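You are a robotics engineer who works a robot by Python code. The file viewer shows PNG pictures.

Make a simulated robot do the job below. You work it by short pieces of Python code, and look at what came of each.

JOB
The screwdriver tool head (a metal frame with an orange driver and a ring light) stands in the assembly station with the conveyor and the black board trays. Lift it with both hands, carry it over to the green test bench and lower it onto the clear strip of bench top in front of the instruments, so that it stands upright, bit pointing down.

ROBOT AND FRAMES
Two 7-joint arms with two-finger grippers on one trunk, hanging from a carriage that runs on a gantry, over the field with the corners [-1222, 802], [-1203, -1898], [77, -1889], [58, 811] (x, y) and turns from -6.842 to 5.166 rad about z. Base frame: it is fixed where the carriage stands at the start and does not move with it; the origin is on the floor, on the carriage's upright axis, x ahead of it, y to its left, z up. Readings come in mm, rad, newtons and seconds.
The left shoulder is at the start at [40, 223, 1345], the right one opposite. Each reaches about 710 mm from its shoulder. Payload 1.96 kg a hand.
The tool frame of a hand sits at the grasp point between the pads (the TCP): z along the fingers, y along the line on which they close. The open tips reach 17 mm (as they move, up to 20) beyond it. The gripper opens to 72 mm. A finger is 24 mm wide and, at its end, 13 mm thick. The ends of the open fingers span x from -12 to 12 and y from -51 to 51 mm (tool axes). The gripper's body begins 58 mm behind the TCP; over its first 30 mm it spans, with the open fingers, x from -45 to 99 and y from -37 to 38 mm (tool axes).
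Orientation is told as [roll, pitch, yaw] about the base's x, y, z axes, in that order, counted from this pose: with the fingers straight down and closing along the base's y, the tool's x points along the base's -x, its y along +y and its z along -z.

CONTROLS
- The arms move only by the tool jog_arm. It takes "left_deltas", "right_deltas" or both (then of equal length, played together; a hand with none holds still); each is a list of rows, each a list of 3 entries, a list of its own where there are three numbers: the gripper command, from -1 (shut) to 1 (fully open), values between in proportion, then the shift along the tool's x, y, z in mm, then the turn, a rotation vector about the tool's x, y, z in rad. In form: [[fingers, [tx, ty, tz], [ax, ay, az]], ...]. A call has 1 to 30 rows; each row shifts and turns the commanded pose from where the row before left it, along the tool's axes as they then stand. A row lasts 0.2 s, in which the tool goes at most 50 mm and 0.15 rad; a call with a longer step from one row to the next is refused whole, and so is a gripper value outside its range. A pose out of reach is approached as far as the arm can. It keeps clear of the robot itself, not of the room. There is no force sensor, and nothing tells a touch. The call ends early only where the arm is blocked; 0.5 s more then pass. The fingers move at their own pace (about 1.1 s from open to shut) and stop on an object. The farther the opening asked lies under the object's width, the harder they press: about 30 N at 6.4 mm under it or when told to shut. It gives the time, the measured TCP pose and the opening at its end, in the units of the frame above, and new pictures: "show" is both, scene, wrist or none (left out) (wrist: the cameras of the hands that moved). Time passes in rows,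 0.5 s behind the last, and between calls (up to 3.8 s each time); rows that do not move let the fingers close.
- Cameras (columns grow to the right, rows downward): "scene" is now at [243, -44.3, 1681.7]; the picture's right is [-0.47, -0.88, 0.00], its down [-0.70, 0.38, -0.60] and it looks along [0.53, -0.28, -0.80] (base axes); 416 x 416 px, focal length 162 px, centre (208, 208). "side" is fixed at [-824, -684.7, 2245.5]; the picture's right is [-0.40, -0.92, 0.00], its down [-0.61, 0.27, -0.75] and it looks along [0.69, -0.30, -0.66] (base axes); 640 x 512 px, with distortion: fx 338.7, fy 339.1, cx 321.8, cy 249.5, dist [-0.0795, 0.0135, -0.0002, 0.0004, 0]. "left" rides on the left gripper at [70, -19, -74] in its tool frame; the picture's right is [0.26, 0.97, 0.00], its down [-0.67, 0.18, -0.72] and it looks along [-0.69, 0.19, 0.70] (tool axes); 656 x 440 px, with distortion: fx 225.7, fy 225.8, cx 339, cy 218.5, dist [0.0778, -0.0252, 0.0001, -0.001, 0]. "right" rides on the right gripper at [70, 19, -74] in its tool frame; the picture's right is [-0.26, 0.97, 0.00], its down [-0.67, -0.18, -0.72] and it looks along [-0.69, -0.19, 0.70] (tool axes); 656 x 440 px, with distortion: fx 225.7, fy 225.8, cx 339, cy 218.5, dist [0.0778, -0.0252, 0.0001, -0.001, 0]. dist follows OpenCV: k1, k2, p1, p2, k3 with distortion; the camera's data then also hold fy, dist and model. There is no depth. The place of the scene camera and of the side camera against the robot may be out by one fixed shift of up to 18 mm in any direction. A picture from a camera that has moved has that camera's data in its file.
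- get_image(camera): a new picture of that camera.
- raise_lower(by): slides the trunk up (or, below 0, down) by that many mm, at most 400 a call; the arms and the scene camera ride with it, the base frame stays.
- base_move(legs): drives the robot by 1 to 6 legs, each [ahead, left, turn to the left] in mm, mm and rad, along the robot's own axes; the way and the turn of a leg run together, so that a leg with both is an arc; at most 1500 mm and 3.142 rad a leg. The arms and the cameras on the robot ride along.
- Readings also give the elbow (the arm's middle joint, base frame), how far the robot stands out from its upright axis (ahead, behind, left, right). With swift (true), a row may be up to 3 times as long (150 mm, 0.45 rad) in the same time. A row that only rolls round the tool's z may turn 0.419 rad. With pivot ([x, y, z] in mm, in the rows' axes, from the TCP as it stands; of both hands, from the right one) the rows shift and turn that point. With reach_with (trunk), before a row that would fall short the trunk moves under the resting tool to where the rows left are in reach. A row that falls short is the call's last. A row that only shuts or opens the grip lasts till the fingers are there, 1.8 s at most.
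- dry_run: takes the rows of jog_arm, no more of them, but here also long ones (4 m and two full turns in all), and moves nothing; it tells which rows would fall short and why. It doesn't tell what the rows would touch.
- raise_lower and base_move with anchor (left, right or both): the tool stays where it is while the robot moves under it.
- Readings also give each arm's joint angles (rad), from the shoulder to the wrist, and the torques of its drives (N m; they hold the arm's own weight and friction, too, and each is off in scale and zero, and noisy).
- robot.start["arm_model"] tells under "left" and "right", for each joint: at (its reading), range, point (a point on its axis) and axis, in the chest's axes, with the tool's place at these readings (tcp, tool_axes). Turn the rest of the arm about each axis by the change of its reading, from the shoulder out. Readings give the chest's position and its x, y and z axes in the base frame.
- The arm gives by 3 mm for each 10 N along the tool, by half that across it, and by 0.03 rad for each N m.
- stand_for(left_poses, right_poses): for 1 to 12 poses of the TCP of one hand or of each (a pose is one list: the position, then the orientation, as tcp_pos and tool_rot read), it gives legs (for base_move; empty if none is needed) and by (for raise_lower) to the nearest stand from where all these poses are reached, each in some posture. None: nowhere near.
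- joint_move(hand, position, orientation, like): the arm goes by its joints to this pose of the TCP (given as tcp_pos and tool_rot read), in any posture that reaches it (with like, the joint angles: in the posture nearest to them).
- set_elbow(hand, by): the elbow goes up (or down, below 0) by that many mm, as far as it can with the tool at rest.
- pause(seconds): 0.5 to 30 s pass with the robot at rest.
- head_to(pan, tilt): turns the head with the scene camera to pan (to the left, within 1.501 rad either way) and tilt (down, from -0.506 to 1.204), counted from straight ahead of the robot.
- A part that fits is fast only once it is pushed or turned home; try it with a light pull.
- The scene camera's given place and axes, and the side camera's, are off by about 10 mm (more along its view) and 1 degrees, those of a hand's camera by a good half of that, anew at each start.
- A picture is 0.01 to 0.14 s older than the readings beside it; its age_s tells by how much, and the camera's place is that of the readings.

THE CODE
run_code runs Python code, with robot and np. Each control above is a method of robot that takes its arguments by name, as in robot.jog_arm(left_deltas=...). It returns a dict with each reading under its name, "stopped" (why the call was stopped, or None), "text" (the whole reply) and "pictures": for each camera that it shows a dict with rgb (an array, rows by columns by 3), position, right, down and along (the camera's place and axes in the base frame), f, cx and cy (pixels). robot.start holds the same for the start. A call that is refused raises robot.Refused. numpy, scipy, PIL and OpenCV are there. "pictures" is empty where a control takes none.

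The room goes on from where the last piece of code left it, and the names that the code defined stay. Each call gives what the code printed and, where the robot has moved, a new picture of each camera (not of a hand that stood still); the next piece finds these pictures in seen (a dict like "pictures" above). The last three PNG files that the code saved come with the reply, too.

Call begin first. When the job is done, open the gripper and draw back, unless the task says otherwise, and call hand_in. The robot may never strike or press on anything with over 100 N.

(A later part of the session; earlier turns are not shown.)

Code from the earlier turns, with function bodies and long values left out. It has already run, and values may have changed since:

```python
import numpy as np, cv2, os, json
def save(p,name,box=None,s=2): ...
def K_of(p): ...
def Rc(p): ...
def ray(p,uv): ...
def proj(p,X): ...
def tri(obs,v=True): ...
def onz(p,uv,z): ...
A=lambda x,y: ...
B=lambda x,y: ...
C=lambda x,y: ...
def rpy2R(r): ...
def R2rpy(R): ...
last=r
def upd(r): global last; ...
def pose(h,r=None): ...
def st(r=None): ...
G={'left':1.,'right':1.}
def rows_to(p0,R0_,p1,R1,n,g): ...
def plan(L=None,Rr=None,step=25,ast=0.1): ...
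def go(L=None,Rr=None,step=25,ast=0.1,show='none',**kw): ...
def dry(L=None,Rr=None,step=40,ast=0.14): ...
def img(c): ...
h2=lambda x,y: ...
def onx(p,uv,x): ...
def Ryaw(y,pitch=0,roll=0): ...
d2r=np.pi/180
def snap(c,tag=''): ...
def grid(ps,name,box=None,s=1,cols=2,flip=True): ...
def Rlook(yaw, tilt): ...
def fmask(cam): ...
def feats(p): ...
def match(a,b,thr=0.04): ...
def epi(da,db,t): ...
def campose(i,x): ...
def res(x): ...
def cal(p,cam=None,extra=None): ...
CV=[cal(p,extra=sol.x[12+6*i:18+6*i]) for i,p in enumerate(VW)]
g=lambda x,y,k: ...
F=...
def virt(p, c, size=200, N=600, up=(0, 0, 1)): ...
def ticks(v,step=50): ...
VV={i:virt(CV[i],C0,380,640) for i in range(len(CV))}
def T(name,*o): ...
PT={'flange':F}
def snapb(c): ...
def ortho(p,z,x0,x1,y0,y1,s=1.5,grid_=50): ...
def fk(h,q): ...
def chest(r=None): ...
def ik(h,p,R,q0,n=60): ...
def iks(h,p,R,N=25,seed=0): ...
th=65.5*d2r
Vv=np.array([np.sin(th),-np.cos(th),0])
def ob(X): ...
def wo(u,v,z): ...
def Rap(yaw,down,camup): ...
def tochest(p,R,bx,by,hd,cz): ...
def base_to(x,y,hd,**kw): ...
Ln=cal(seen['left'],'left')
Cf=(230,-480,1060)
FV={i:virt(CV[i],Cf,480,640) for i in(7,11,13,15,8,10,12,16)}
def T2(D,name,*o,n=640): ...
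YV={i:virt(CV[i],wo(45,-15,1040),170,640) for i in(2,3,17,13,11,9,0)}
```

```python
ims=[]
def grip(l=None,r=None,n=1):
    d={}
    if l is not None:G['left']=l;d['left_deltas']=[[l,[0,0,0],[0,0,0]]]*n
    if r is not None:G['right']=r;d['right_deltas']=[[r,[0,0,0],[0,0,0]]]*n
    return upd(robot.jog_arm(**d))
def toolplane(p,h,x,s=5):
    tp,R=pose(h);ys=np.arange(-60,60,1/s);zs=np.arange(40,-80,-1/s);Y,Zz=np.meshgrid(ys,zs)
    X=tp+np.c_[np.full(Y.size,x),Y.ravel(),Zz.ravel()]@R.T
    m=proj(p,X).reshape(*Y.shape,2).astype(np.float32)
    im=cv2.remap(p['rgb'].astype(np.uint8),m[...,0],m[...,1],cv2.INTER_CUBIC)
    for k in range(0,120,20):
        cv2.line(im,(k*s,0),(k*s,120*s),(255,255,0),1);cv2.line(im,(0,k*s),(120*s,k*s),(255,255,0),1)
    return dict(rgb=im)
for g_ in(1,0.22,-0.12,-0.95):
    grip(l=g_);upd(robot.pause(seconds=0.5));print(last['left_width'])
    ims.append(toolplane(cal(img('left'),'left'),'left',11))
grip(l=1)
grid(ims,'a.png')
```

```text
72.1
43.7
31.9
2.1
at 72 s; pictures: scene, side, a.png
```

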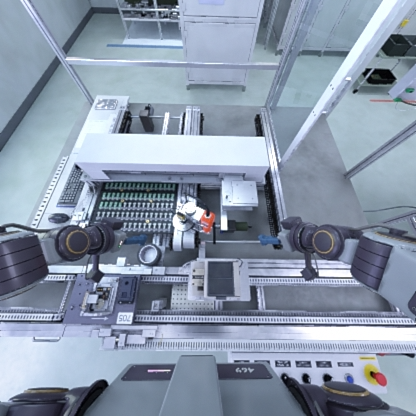

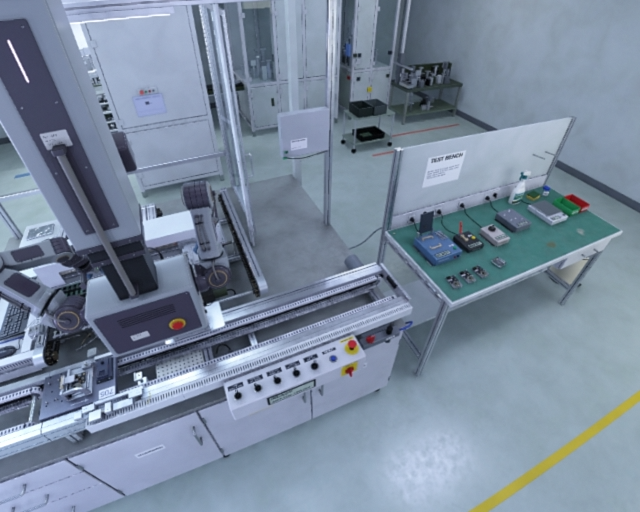

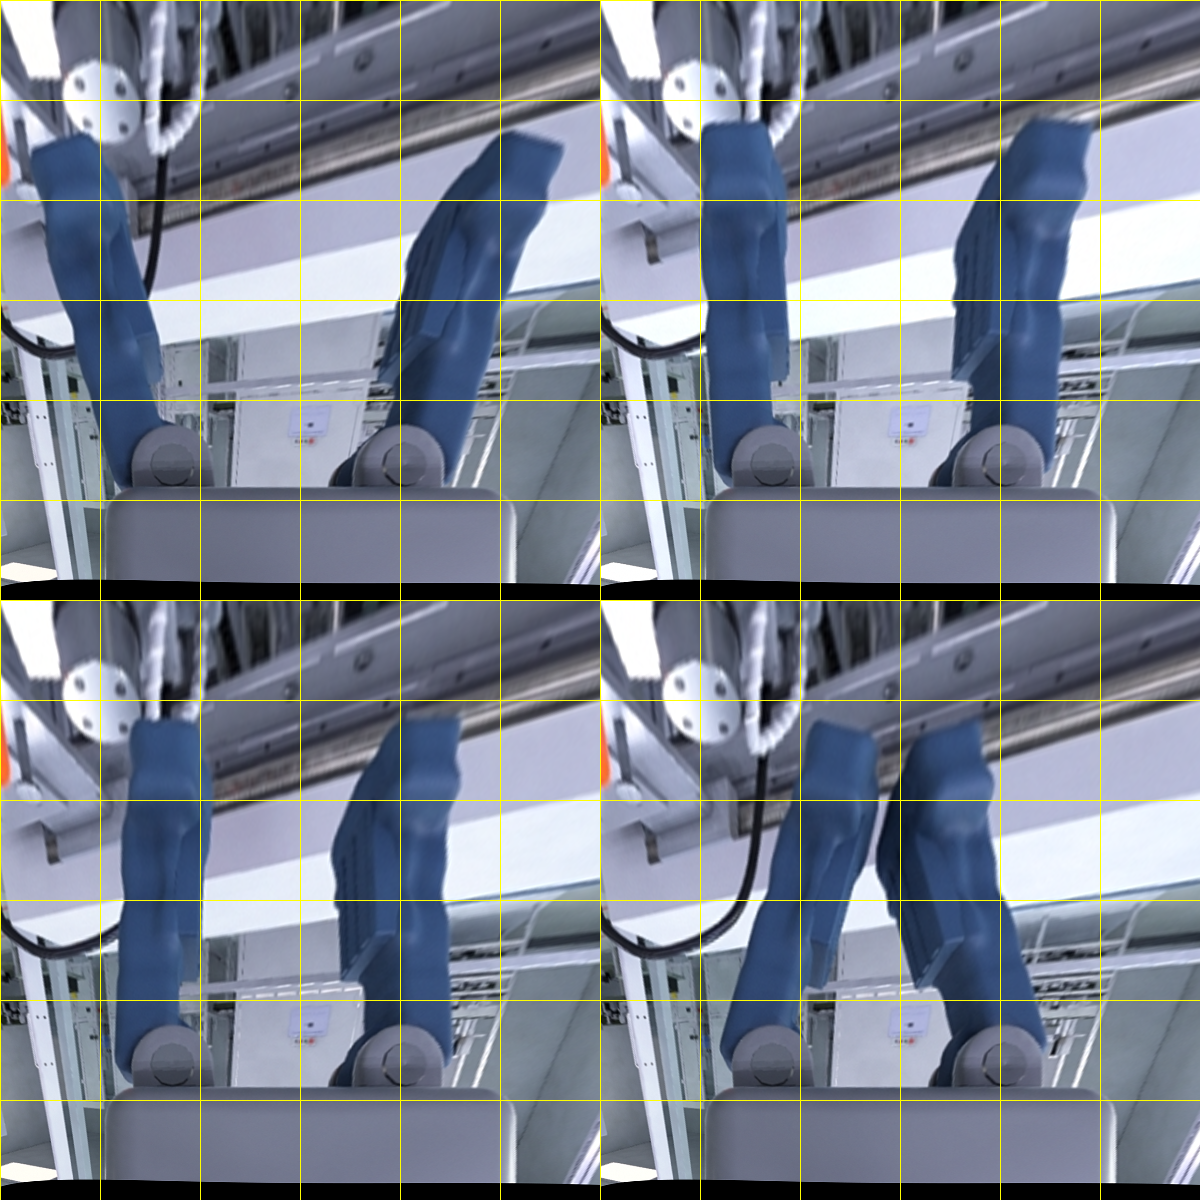

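```python
base_to(-90,-625,0.09)
st()
for cu in(0,1):
  for h,p,R in(('left',wo(48,-25,1045),Rap(th-np.pi/2,25*d2r,cu)),('right',wo(-86,-14,1165),Rap(th,20*d2r,cu))):
    c,Rch=chest();c=c.copy();c[2]=1300
    s=iks(h,Rch.T@(p-c),Rch.T@R,N=40);print(h,cu,len(s))
    for x in sorted(s,key=lambda x:-x[2][2])[:4]:print('  ',round(x[0],2),x[1],c+Rch@x[2])
L=(wo(60,-130,1250),Rap(th-np.pi/2,50*d2r,0));Rr=(wo(-200,-5,1290),Rap(th,50*d2r,0))
print(L[0],Rr[0]);dry(L=L,Rr=Rr)
```

```text
left [243.5, -385.5, 1321.2] [-0.004, -0.398, -0.331] w 71.8 el [16.5, -215.6, 1615.5] 
   q [2.716, 0.782, 0.604, 2.354, 0.796, -0.173, -0.586] 
   tq [7.47, -4.25, 6.0, -2.74, -0.5, 0.33, 0.11]
right [283.7, -803.3, 1321.5] [-0.003, -0.398, 0.566] w 72.0 el [59.4, -843.9, 1694.6] 
   q [2.922, 0.023, -0.161, 2.344, -0.248, -0.239, -0.534] 
   tq [7.25, -0.51, 0.06, -3.33, -0.46, 0.29, -0.12]
base [-87.6, -619.6, 0.094] chest [-87.7, -620.3, 1445.7] out [393.0, 94.0, 467.0, 299.0] t 74.4
left 0 14
   0.72 [ 1.72  0.32  0.01  1.12 -0.72  0.25 -0.71] [ 172.93 -291.96 1310.61]
   0.87 [ 1.7   0.47  0.29  1.15 -0.58  0.12 -0.94] [ 158.99 -263.67 1303.35]
   0.25 [ 1.59 -0.15 -0.86  1.06 -0.89  0.79  0.05] [ 193.84 -389.06 1287.15]
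   1.09 [ 1.54  0.68  0.83  1.2  -0.29 -0.01 -1.32] [ 132.14 -227.47 1274.27]
right 0 10
   0.12 [ 1.98 -0.28  0.13  1.13 -0.7   0.2  -0.49] [ 204.19 -742.4  1375.08]
   0.14 [ 1.98 -0.26  0.17  1.13 -0.69  0.19 -0.52] [ 205.82 -746.16 1374.72]
   0.02 [ 1.99 -0.38 -0.05  1.1  -0.79  0.3  -0.34] [ 195.19 -722.29 1373.9 ]
   0.49 [ 1.79  0.09  0.86  1.22 -0.22 -0.03 -1.12] [ 230.5  -817.2  1338.88]
left 1 25
   0.21 [ 1.7   0.08 -0.42  1.07 -0.87  0.5   2.8 ] [ 188.35 -340.16 1307.21]
   0.86 [ 1.68  0.51  0.37  1.16 -0.54  0.1   2.15] [ 155.02 -257.   1300.1 ]
   0.95 [ 1.65  0.56  0.5   1.18 -0.47  0.06  2.05] [ 148.46 -247.03 1294.08]
   0.02 [ 1.55 -0.2  -0.97  1.07 -0.87  0.86 -2.98] [ 193.4  -400.49 1280.04]
right 1 10
   0.18 [ 1.97 -0.22  0.23  1.14 -0.65  0.15  2.56] [ 209.   -753.75 1373.7 ]
   0.43 [ 1.84  0.03  0.72  1.21 -0.33 -0.01  2.14] [ 227.29 -805.45 1350.25]
   0.56 [ 1.69  0.16  1.09  1.22 -0.06 -0.05  1.83] [ 233.63 -831.73 1317.15]
   0.62 [ 1.48  0.22  1.49  1.21  0.23 -0.03  1.51] [ 233.01 -843.67 1274.73]
[ 401.78 -289.41 1250.  ] [ 407.71 -577.84 1290.  ]
every row is in reach
at 74 s; pictures: scene, right, left, side
```

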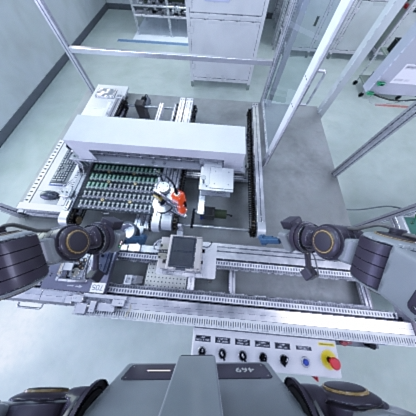

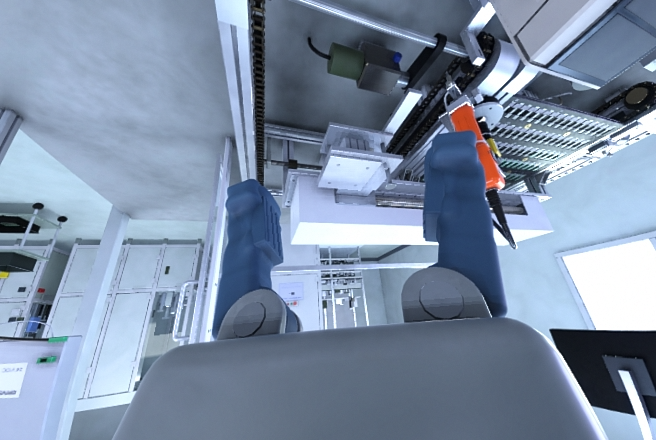

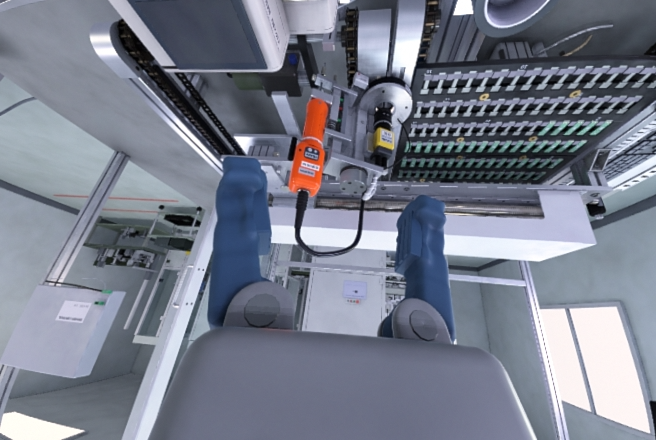

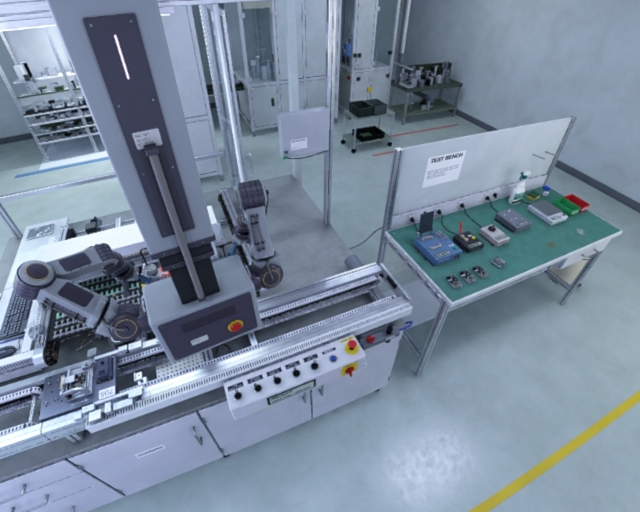

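```python
L=(wo(60,-150,1250),Rap(th-np.pi/2,50*d2r,0));Rr=(wo(-210,0,1290),Rap(th,50*d2r,0))
go(L=L,Rr=Rr)
upd(robot.raise_lower(by=-135,anchor='both'))
st()
CU=[]
def snapc(c):
    p=cal(robot.get_image(camera=c)['pictures'][c],c);CU.append(p);return p
a=snapc('left');b=snapc('right')
grid([virt(a,wo(0,-10,1060),300,640),virt(b,wo(-86,-10,1100),300,640)],'a.png')
```

```text
left [384.8, -280.6, 1248.4] [0.002, -0.703, -0.43] w 71.8 el [26.9, -194.5, 1448.2] 
   q [2.58, 0.878, 0.513, 1.682, 0.555, -0.393, -1.178] 
   tq [11.09, -6.34, 7.49, -2.79, -1.22, 0.22, 0.1]
right [407.4, -589.5, 1291.1] [-0.001, -0.696, 1.14] w 72.0 el [135.9, -810.3, 1512.9] 
   q [2.548, -0.026, 0.26, 1.452, -0.456, -0.569, -0.496] 
   tq [12.09, 2.8, 1.23, -5.15, -0.66, 0.51, -0.07]
base [-87.8, -619.8, 0.094] chest [-89.0, -620.2, 1312.8] out [552.0, 94.0, 488.0, 275.0] t 79.5
at 80 s; pictures: scene, right, left, side, a.png
```

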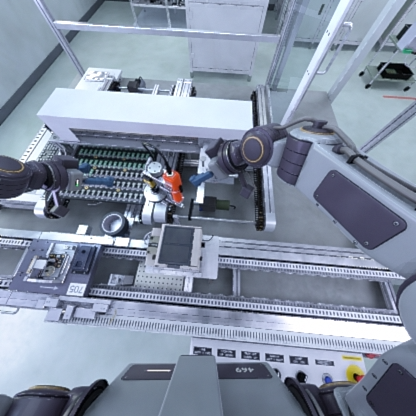

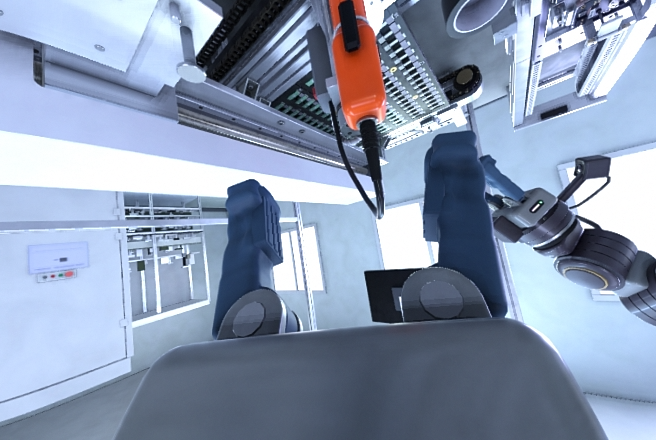

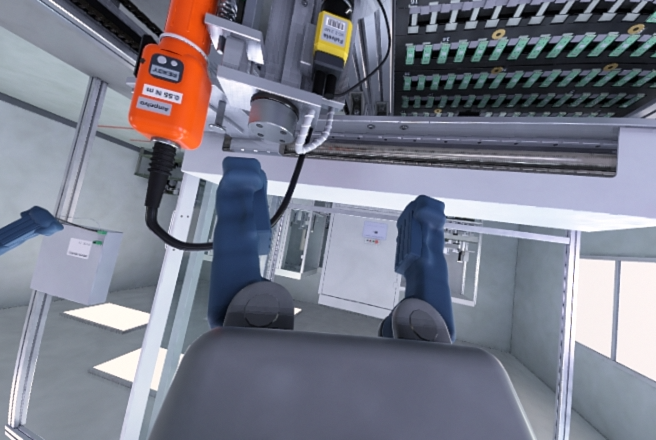

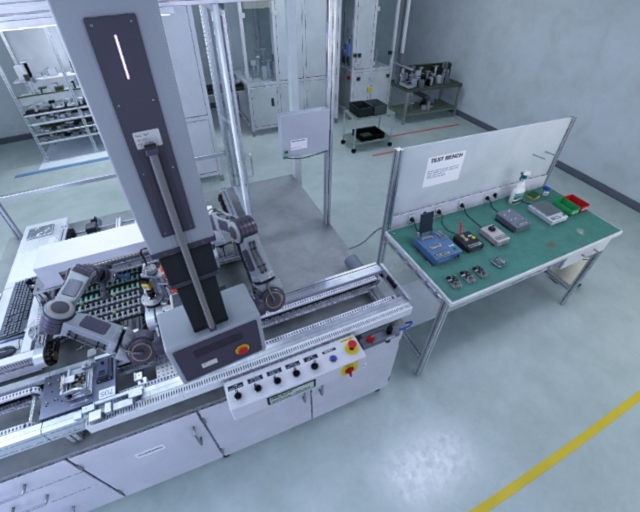

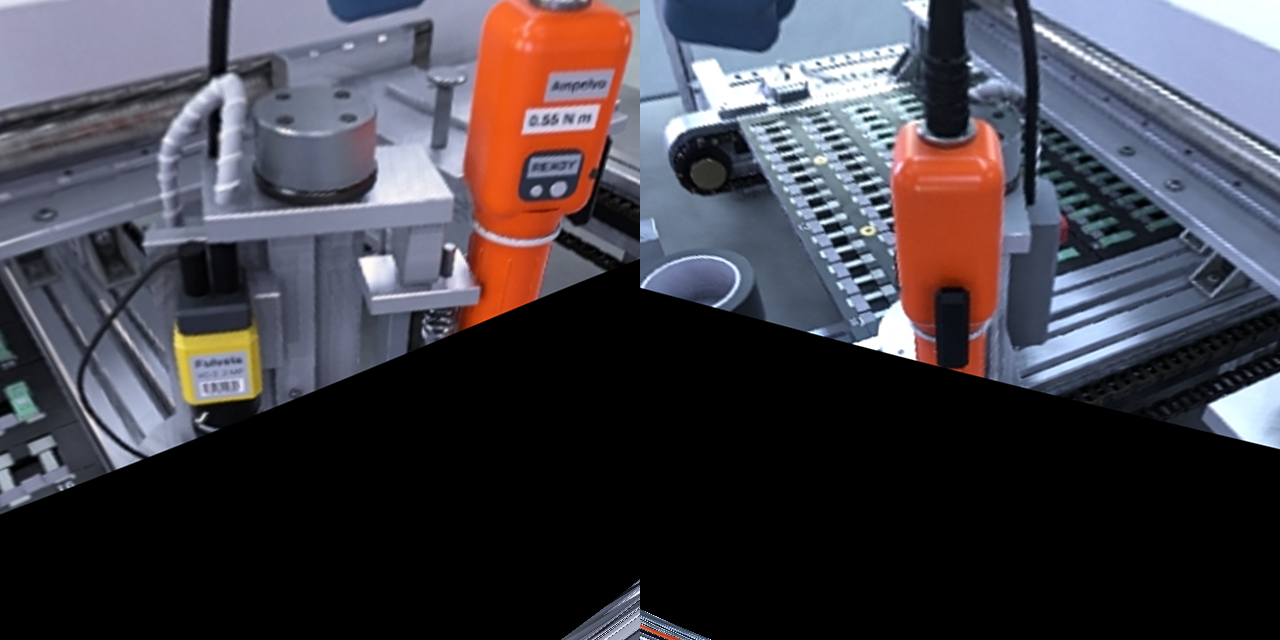

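```python
for (u,v,z,dn,yw) in((45,-120,1120,70,0),(50,-120,1040,70,0),(10,-115,1050,75,-15)):
    L=(wo(u,v,z),Rap(th-np.pi/2+yw*d2r,dn*d2r,0))
    t=dry(L=L)['text']
    if 'every row' not in t: break
    go(L=L,step=15);upd(robot.pause(seconds=0.5));snapc('left')
st()
NV={i:virt(CU[i],wo(10,-15,1020),250,640) for i in range(2,len(CU))}
for i,n in zip(NV,'abc'):save(NV[i],n+'.png',None,1.5)
```

```text
every row is in reach
every row is in reach
every row is in reach
left [395.5, -339.3, 1050.1] [-0.003, -0.268, -0.696] w 71.8 el [154.8, -276.8, 1387.4] 
   q [1.99, 0.421, 0.483, 1.347, 0.438, -0.489, -1.251] 
   tq [14.24, -1.55, 5.01, -3.02, -0.55, 0.1, 0.1]
right [407.1, -589.7, 1290.5] [0.0, -0.697, 1.141] w 72.0 el [137.1, -809.1, 1509.6] 
   q [2.55, -0.024, 0.26, 1.449, -0.456, -0.572, -0.494] 
   tq [12.01, 2.35, 1.61, -5.16, -0.58, 0.47, -0.05]
base [-87.8, -619.8, 0.094] chest [-88.8, -619.9, 1309.3] out [555.0, 94.0, 387.0, 275.0] t 86.3
at 86 s; pictures: scene, left, side, a.png, b.png, c.png
```

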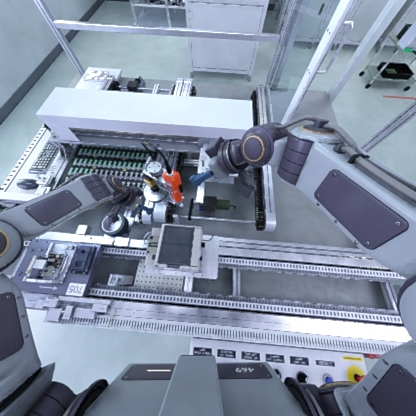

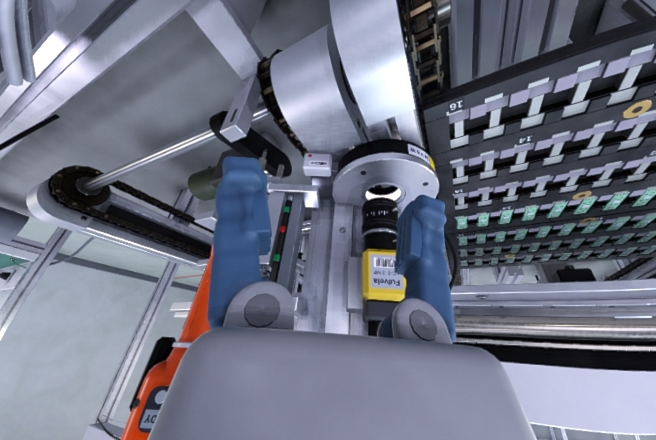

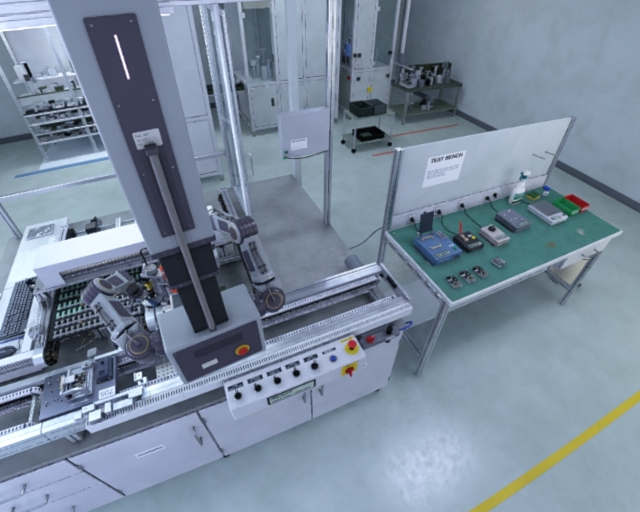

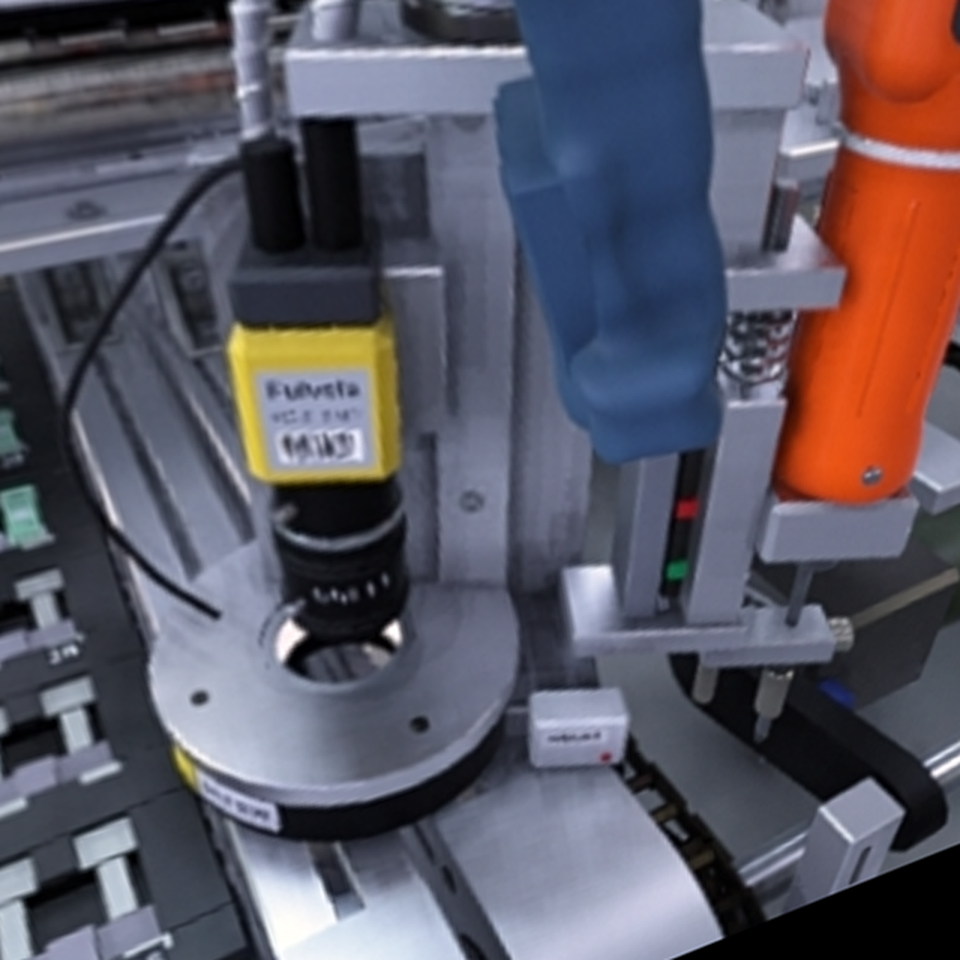

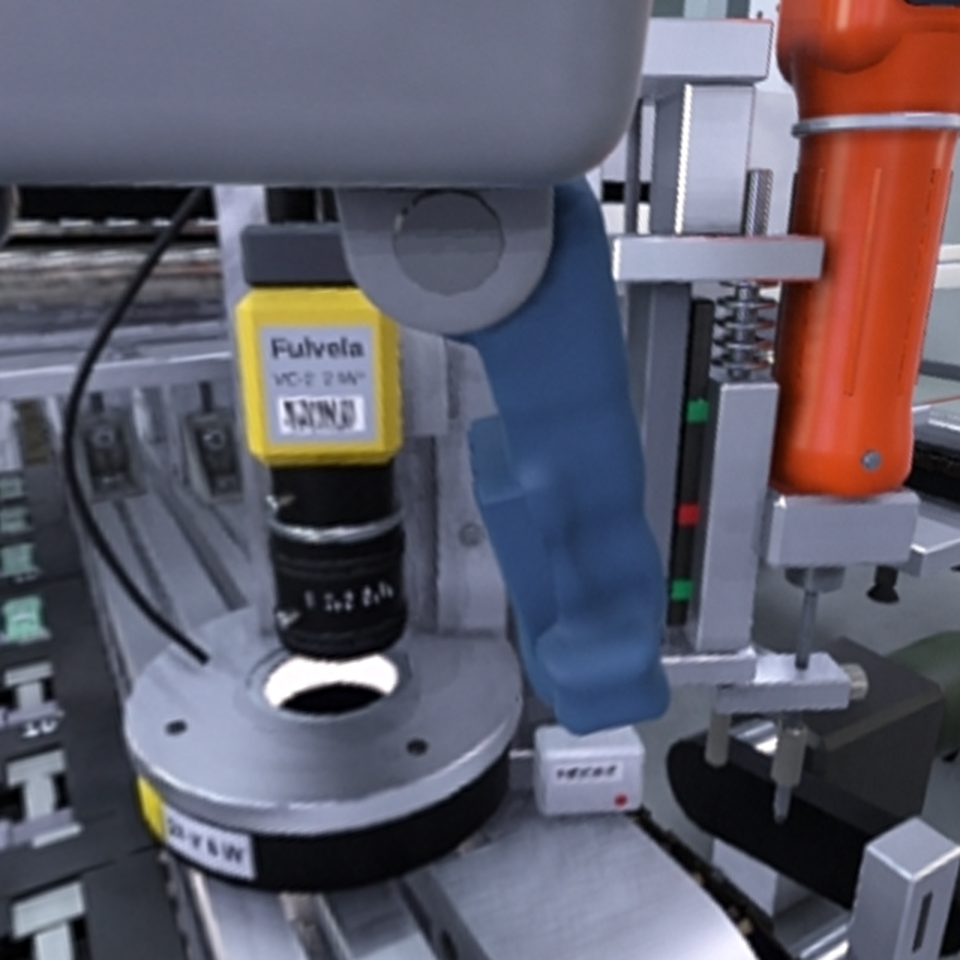

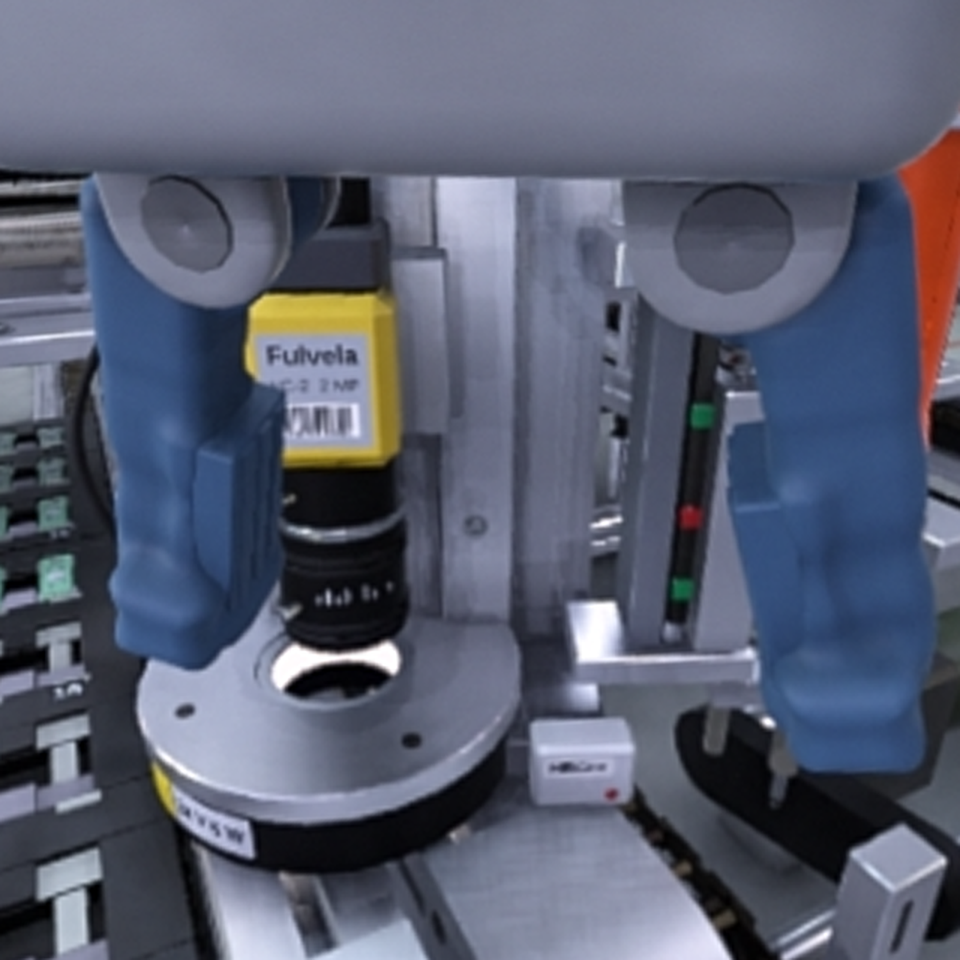

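```python
def sc(v,s):
    q=dict(v);q['f']=v['f']*s;q['cx']=(v['cx']+.5)*s-.5;q['cy']=(v['cy']+.5)*s-.5;return q
D={'A':sc(NV[2],1.5),'B':sc(NV[3],1.5),'C':sc(NV[4],1.5)};D.update(YV);D['a1']=virt(CU[0],wo(0,-10,1060),300,640);D['v17']=VV[17];D['vn']=VV['n']
def T3(name,*o): return T2(D,name,*o,n=10000)
T3('rs1',('A',419,724),('B',417,747),('C',412,740))
T3('rs1 all',('A',419,724),('B',417,747),('C',412,740),(17,414,575),(13,441,540),(0,266,581))
T3('rs2',('A',199,697),('B',176,727),('C',184,710))
T3('colhole',('A',471,501),('B',471,534),('C',475,525))
T3('bit',('A',760,741),('B',780,822),('C',775,806),('vn',662,657),('v17',412,486))
T3('brk top',('A',442,268),('C',444,252),('a1',279,294),(17,415,187),('n',428,210))
T3('brk bot',('A',443,432),('C',448,434),('a1',284,367))
T3('label TL',('A',256,374),('B',262,327),('C',254,335),('a1',190,352))
T3('label BR',('A',376,468),('B',378,443),('C',373,447),('a1',250,397))
T3('sensor led',('A',606,757),('B',621,800),('C',612,794),(17,567,568),(13,547,490),('n',551,613))
T3('ringlabel BR',('A',280,833),('B',254,879),('C',255,860),('v17',259,586))
T3('drv screw',('A',872,476),('B',871,460),('vn',714,520))
def onv(p,uv,v):
    o,d=ray(p,uv);s=(v-(o-F)@Vv)/(d@Vv);return ob(o+s*d)
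for nm,uv,v in(('lensL',(271,490),-16),('lensR',(394,490),-16),('lensL2',(272,580),-16),('lensR2',(406,580),-16),('hL',(238,310),-28),('hFL',(251,310),-32),('hFR',(385,310),-32),('hR',(399,310),-28),('hbot',(330,465),-28),('htop',(320,288),-28),('lensbot',(342,660),-30),('ringbot',(310,892),-65),('ringtop',(310,808),-66)):
    print(nm,onv(D['B'],uv,v))
```

```text
rs1 [ 465.38 -353.25  961.51] obj [ 28.28 -45.66 961.51] err [0.84 0.56 0.35]
rs1 all [ 460.99 -351.35  965.79] obj [ 28.19 -50.44 965.79] err [3.95 2.66 1.54 0.82 0.8  1.27]
rs2 [ 502.52 -302.95  961.73] obj [ 89.45 -32.72 961.73] err [0.24 0.43 0.61]
colhole [ 506.71 -391.02  995.58] obj [ 11.05   7.62 995.58] err [0.9  0.63 0.5 ]
bit [ 449.15 -472.88  900.42] obj [-87.3  -10.81 900.42] err [1.93 1.51 1.81 5.08 3.36]
brk top [ 492.23 -376.23 1077.49] obj [  18.51  -11.69 1077.49] err [1.61 0.64 2.2  4.61 2.19]
brk bot [ 495.97 -378.04 1030.3 ] obj [  18.4    -7.54 1030.3 ] err [3.22 0.71 1.45]
label TL [ 496.39 -331.78 1061.51] obj [  60.67  -26.35 1061.51] err [4.63 1.46 2.93 2.36]
label BR [ 482.72 -353.04 1035.26] obj [  35.66  -29.97 1035.26] err [2.28 1.87 0.77 1.23]
sensor led [ 441.98 -399.56  944.44] obj [-23.56 -47.74 944.44] err [2.96 2.04 1.08 2.67 0.63 1.74]
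ringlabel BR [ 463.71 -311.58  943.07] obj [ 65.5  -64.46 943.07] err [2.26 4.16 2.9  2.84]
drv screw [ 431.65 -463.24 1028.17] obj [ -85.79  -30.74 1028.17] err [1.51 1.29 1.04]
lensL [  63.52  -16.   1019.2 ]
lensR [  32.39  -16.   1018.3 ]
lensL2 [ 65.27 -16.   994.07]
lensR2 [ 30.05 -16.   992.69]
hL [  65.14  -28.   1065.83]
hFL [  61.54  -32.   1066.28]
hFR [  32.51  -32.   1065.99]
hR [  29.49  -28.   1065.48]
hbot [  47.01  -28.   1029.22]
htop [  46.82  -28.   1070.48]
lensbot [ 46.77 -30.   977.46]
ringbot [ 53.53 -65.   937.74]
ringtop [ 51.83 -66.   962.09]
at 86 s; pictures: none, as the robot has not moved
```

```python
go(L=(wo(50,-130,1120),Rap(th-np.pi/2,70*d2r,0)),step=15)
for (u,v,z,dn,yw) in((-215,20,1200,75,20),(-195,20,1100,80,25),(-180,20,1030,80,25)):
    Rr=(wo(u,v,z),Rap(th+yw*d2r,dn*d2r,0));print(Rr[0])
    t=dry(Rr=Rr)['text']
    if 'every row' not in t: break
    go(Rr=Rr,step=15);upd(robot.pause(seconds=0.5));snapc('right')
st()
NR={i:virt(CU[i],wo(-40,5,960),220,900) for i in range(5,len(CU))}
for i,n in zip(NR,'abc'):save(NR[i],n+'.png',None,1)
```

```text
[ 424.24 -601.85 1200.  ]
every row is in reach
[ 432.53 -583.65 1100.  ]
every row is in reach
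[ 438.75 -570.   1030.  ]
every row is in reach
left [396.9, -298.2, 1120.9] [0.003, -0.347, -0.426] w 71.8 el [118.4, -251.0, 1421.8] 
   q [2.199, 0.557, 0.482, 1.452, 0.532, -0.463, -1.089] 
   tq [13.62, -2.89, 5.82, -3.4, -0.65, 0.21, 0.1]
right [438.2, -570.0, 1030.2] [0.001, -0.171, 1.58] w 72.0 el [201.2, -726.1, 1261.1] 
   q [1.484, -0.347, 0.066, 0.246, -0.155, -1.169, -1.009] 
   tq [15.23, -0.86, 0.6, -4.98, -0.25, 0.04, -0.06]
base [-87.8, -619.8, 0.094] chest [-88.9, -619.9, 1309.3] out [582.0, 94.0, 421.0, 288.0] t 95.2
at 95 s; pictures: scene, right, left, side, a.png, b.png, c.png
```

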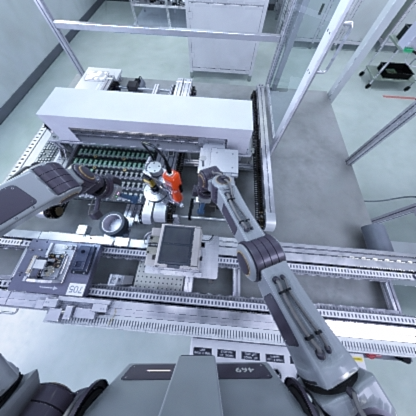

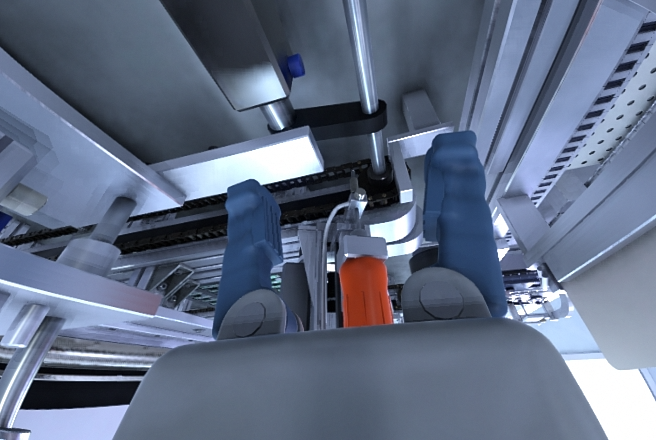

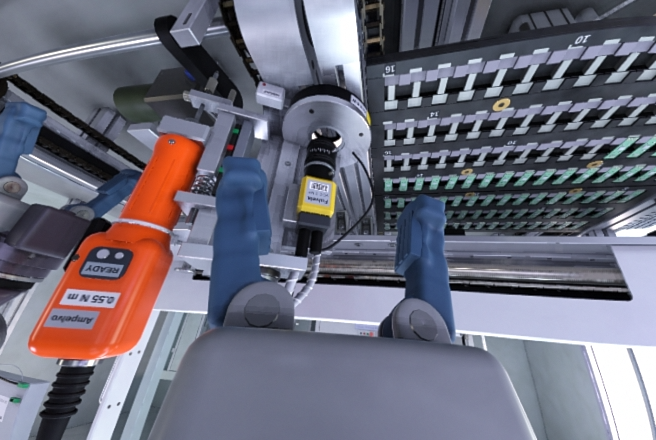

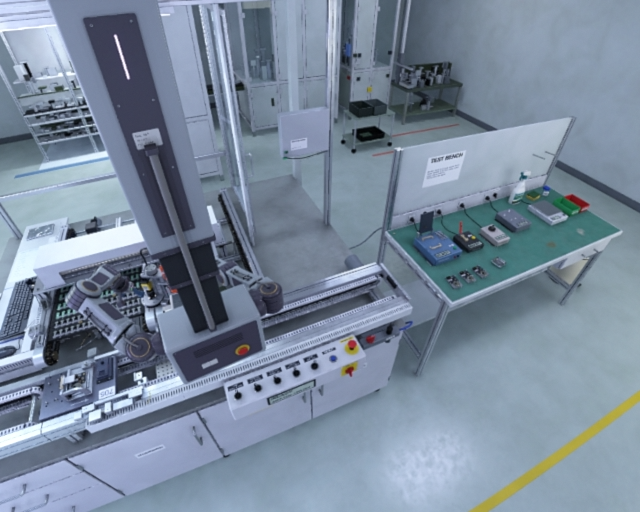

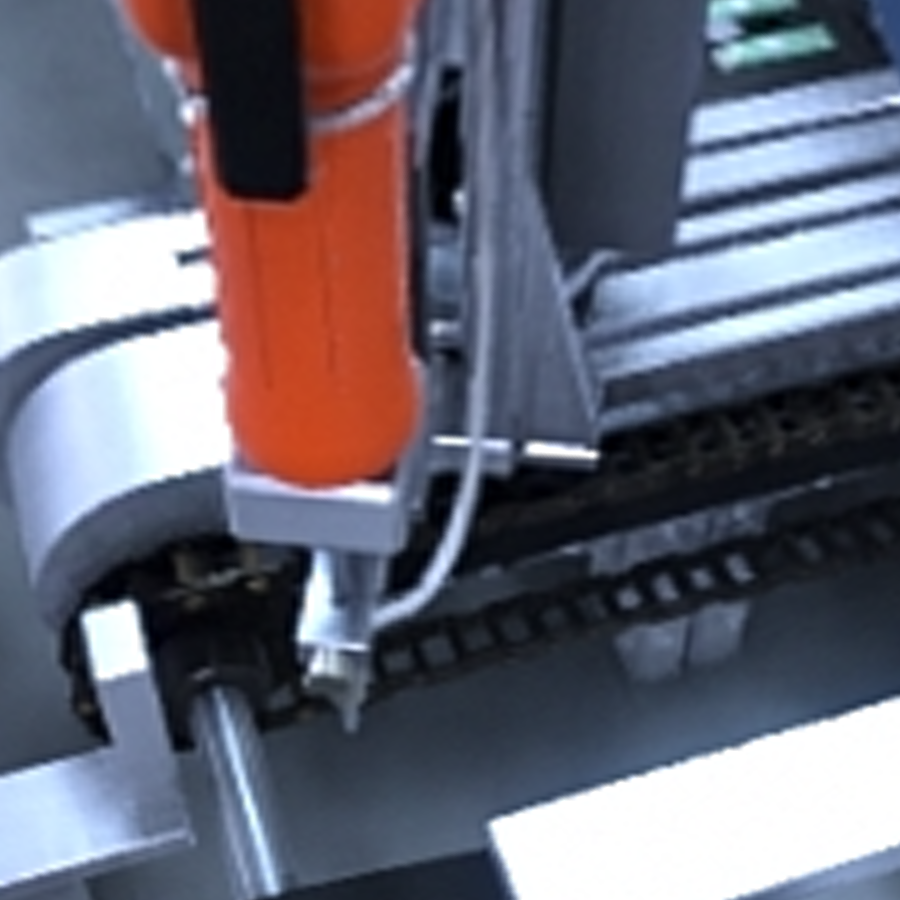

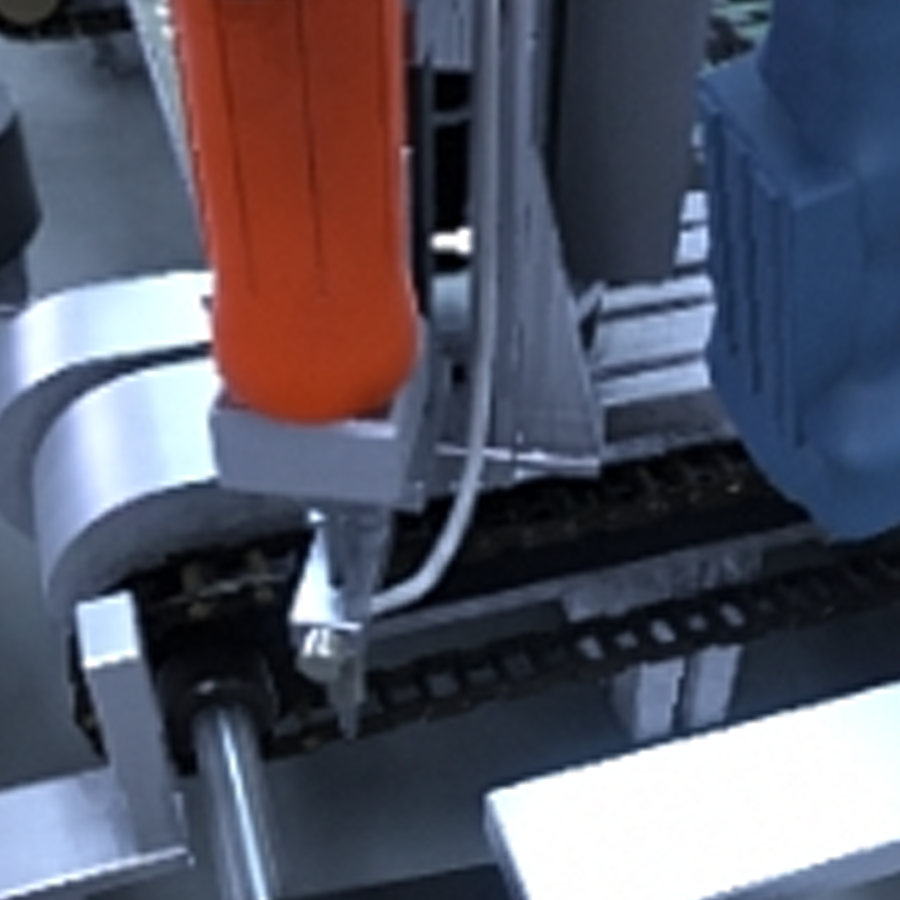

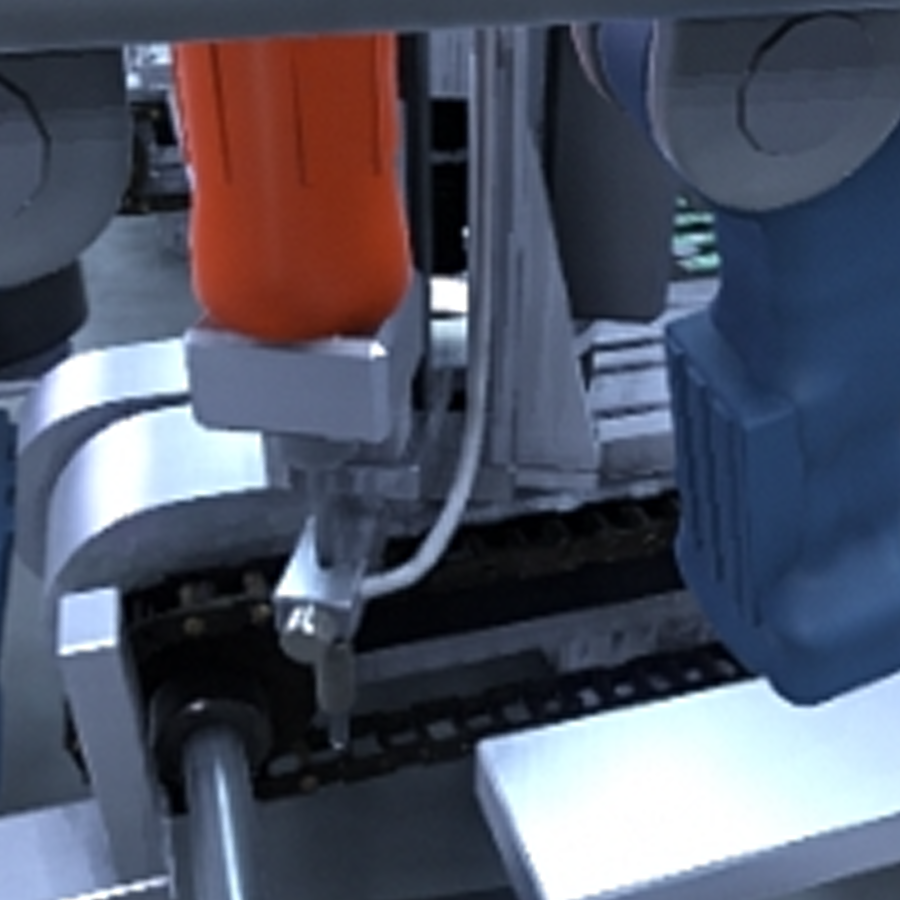

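```python
D.update({'r1':NR[5],'r2':NR[6],'r3':NR[7],'v8':VV[8],'v12':VV[12],'v6':VV[6],'v5':VV[5],'v7':VV[7],'v11':VV[11],'v13':VV[13],'v3':VV[3]})
T3('bit',('A',760,741),('B',780,822),('C',775,806),('r1',352,733),('r2',349,738),('r3',339,749))
T3('pin2',('A',703,701),('B',715,766),('C',713,753),('v17',388,480),('vn',617,640))
T3('footBR',('r1',598,466),('r2',600,476),('r3',600,487),('v8',352,515),('v12',382,530))
T3('footB2',('r1',512,472),('r2',513,480),('r3',513,497))
T3('gusset top',('r1',533,180),('r2',540,150),('r3',532,120))
T3('box bot',('r1',676,250),('r2',673,279),('r3',664,318))
T3('slot end',('r1',178,258),('A',345,917),('v11',408,617),('v13',355,623),('v3',315,575))
T3('post',('r1',109,616),('r2',104,612),('r3',88,607),('A',862,809),('B',913,845),('C',898,853))
go(Rr=(wo(-205,20,1130),Rap(th+20*d2r,80*d2r,0)),step=15)
Ln2=cal(seen['left'],'left')
im=[ortho(p,z,340,640,-480,-260,2,0) for p in (CV[7],CV[11],CU[3]) for z in (938,)]
# plane sweep on the rail top
def sweep(ps,pts,zs):
    out=[]
    for z in zs:
        X=np.c_[pts,np.full(len(pts),z)];I=[]
        for p in ps:
            g=cv2.cvtColor(p['rgb'].astype(np.uint8),cv2.COLOR_RGB2GRAY).astype(np.float32);m=proj(p,X).astype(np.float32)
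            v=cv2.remap(g,m[None,:,0],m[None,:,1],cv2.INTER_LINEAR)[0];v-=v.mean();I.append(v/np.linalg.norm(v))
        I=np.array(I);C_=I@I.T;out.append((C_.sum()-len(ps))/(len(ps)*(len(ps)-1)))
    return np.array(out)
xx,yy=np.meshgrid(np.arange(605,660,2.),np.arange(-405,-325,1.));zs=np.arange(915,960,1.)
o=sweep([CV[i] for i in(5,7,9,11,6,8,10,12)],np.c_[xx.ravel(),yy.ravel()],zs);print(zs[o.argmax()],o)
grid([ortho(p,938,340,680,-480,-260,1.9,0) for p in (CV[7],CV[11],CV[8],CV[12],CU[3],CU[2])],'a.png')
```

```text
bit [ 446.92 -470.37  902.82] obj [-85.95 -13.89 902.82] err [3.95 2.3  2.72 6.12 1.24 3.93]
pin2 [ 456.49 -448.46  926.01] obj [-62.05 -14.26 926.01] err [2.65 0.82 1.16 3.01 2.68]
footBR [ 523.27 -437.35  942.47] obj [-24.24  41.9  942.47] err [4.71 2.43 1.49 2.46 1.77]
footB2 [ 501.78 -431.31  939.87] obj [-27.65  19.83 939.87] err [1.51 2.6  1.21]
gusset top [ 502.53 -434.34 1037.18] obj [ -30.11   21.77 1037.18] err [1.98 5.12 3.3 ]
box bot [ 561.02 -392.87  967.02] obj [ 31.89  57.8  967.02] err [0.97 2.04 1.08]
slot end [ 432.01 -317.29  936.35] obj [ 47.17 -90.94 936.35] err [16.89 23.97 20.78  6.07  6.4 ]
post [ 395.68 -450.38  944.34] obj [-89.01 -68.8  944.34] err [8.33 1.23 8.76 3.79 2.21 1.02]
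935.0 [0.24 0.29 0.34 0.37 0.39 0.4  0.39 0.37 0.33 0.29 0.23 0.18 0.14 0.13 0.16 0.24 0.37 0.53 0.7  0.84 0.91 0.88 0.77 0.6  0.41 0.26 0.15 0.11 0.12 0.18 0.24
 0.31 0.36 0.4  0.42 0.44 0.44 0.42 0.37 0.3  0.22 0.13 0.06 0.02 0.01]
at 97 s; pictures: scene, right, side, a.png
```

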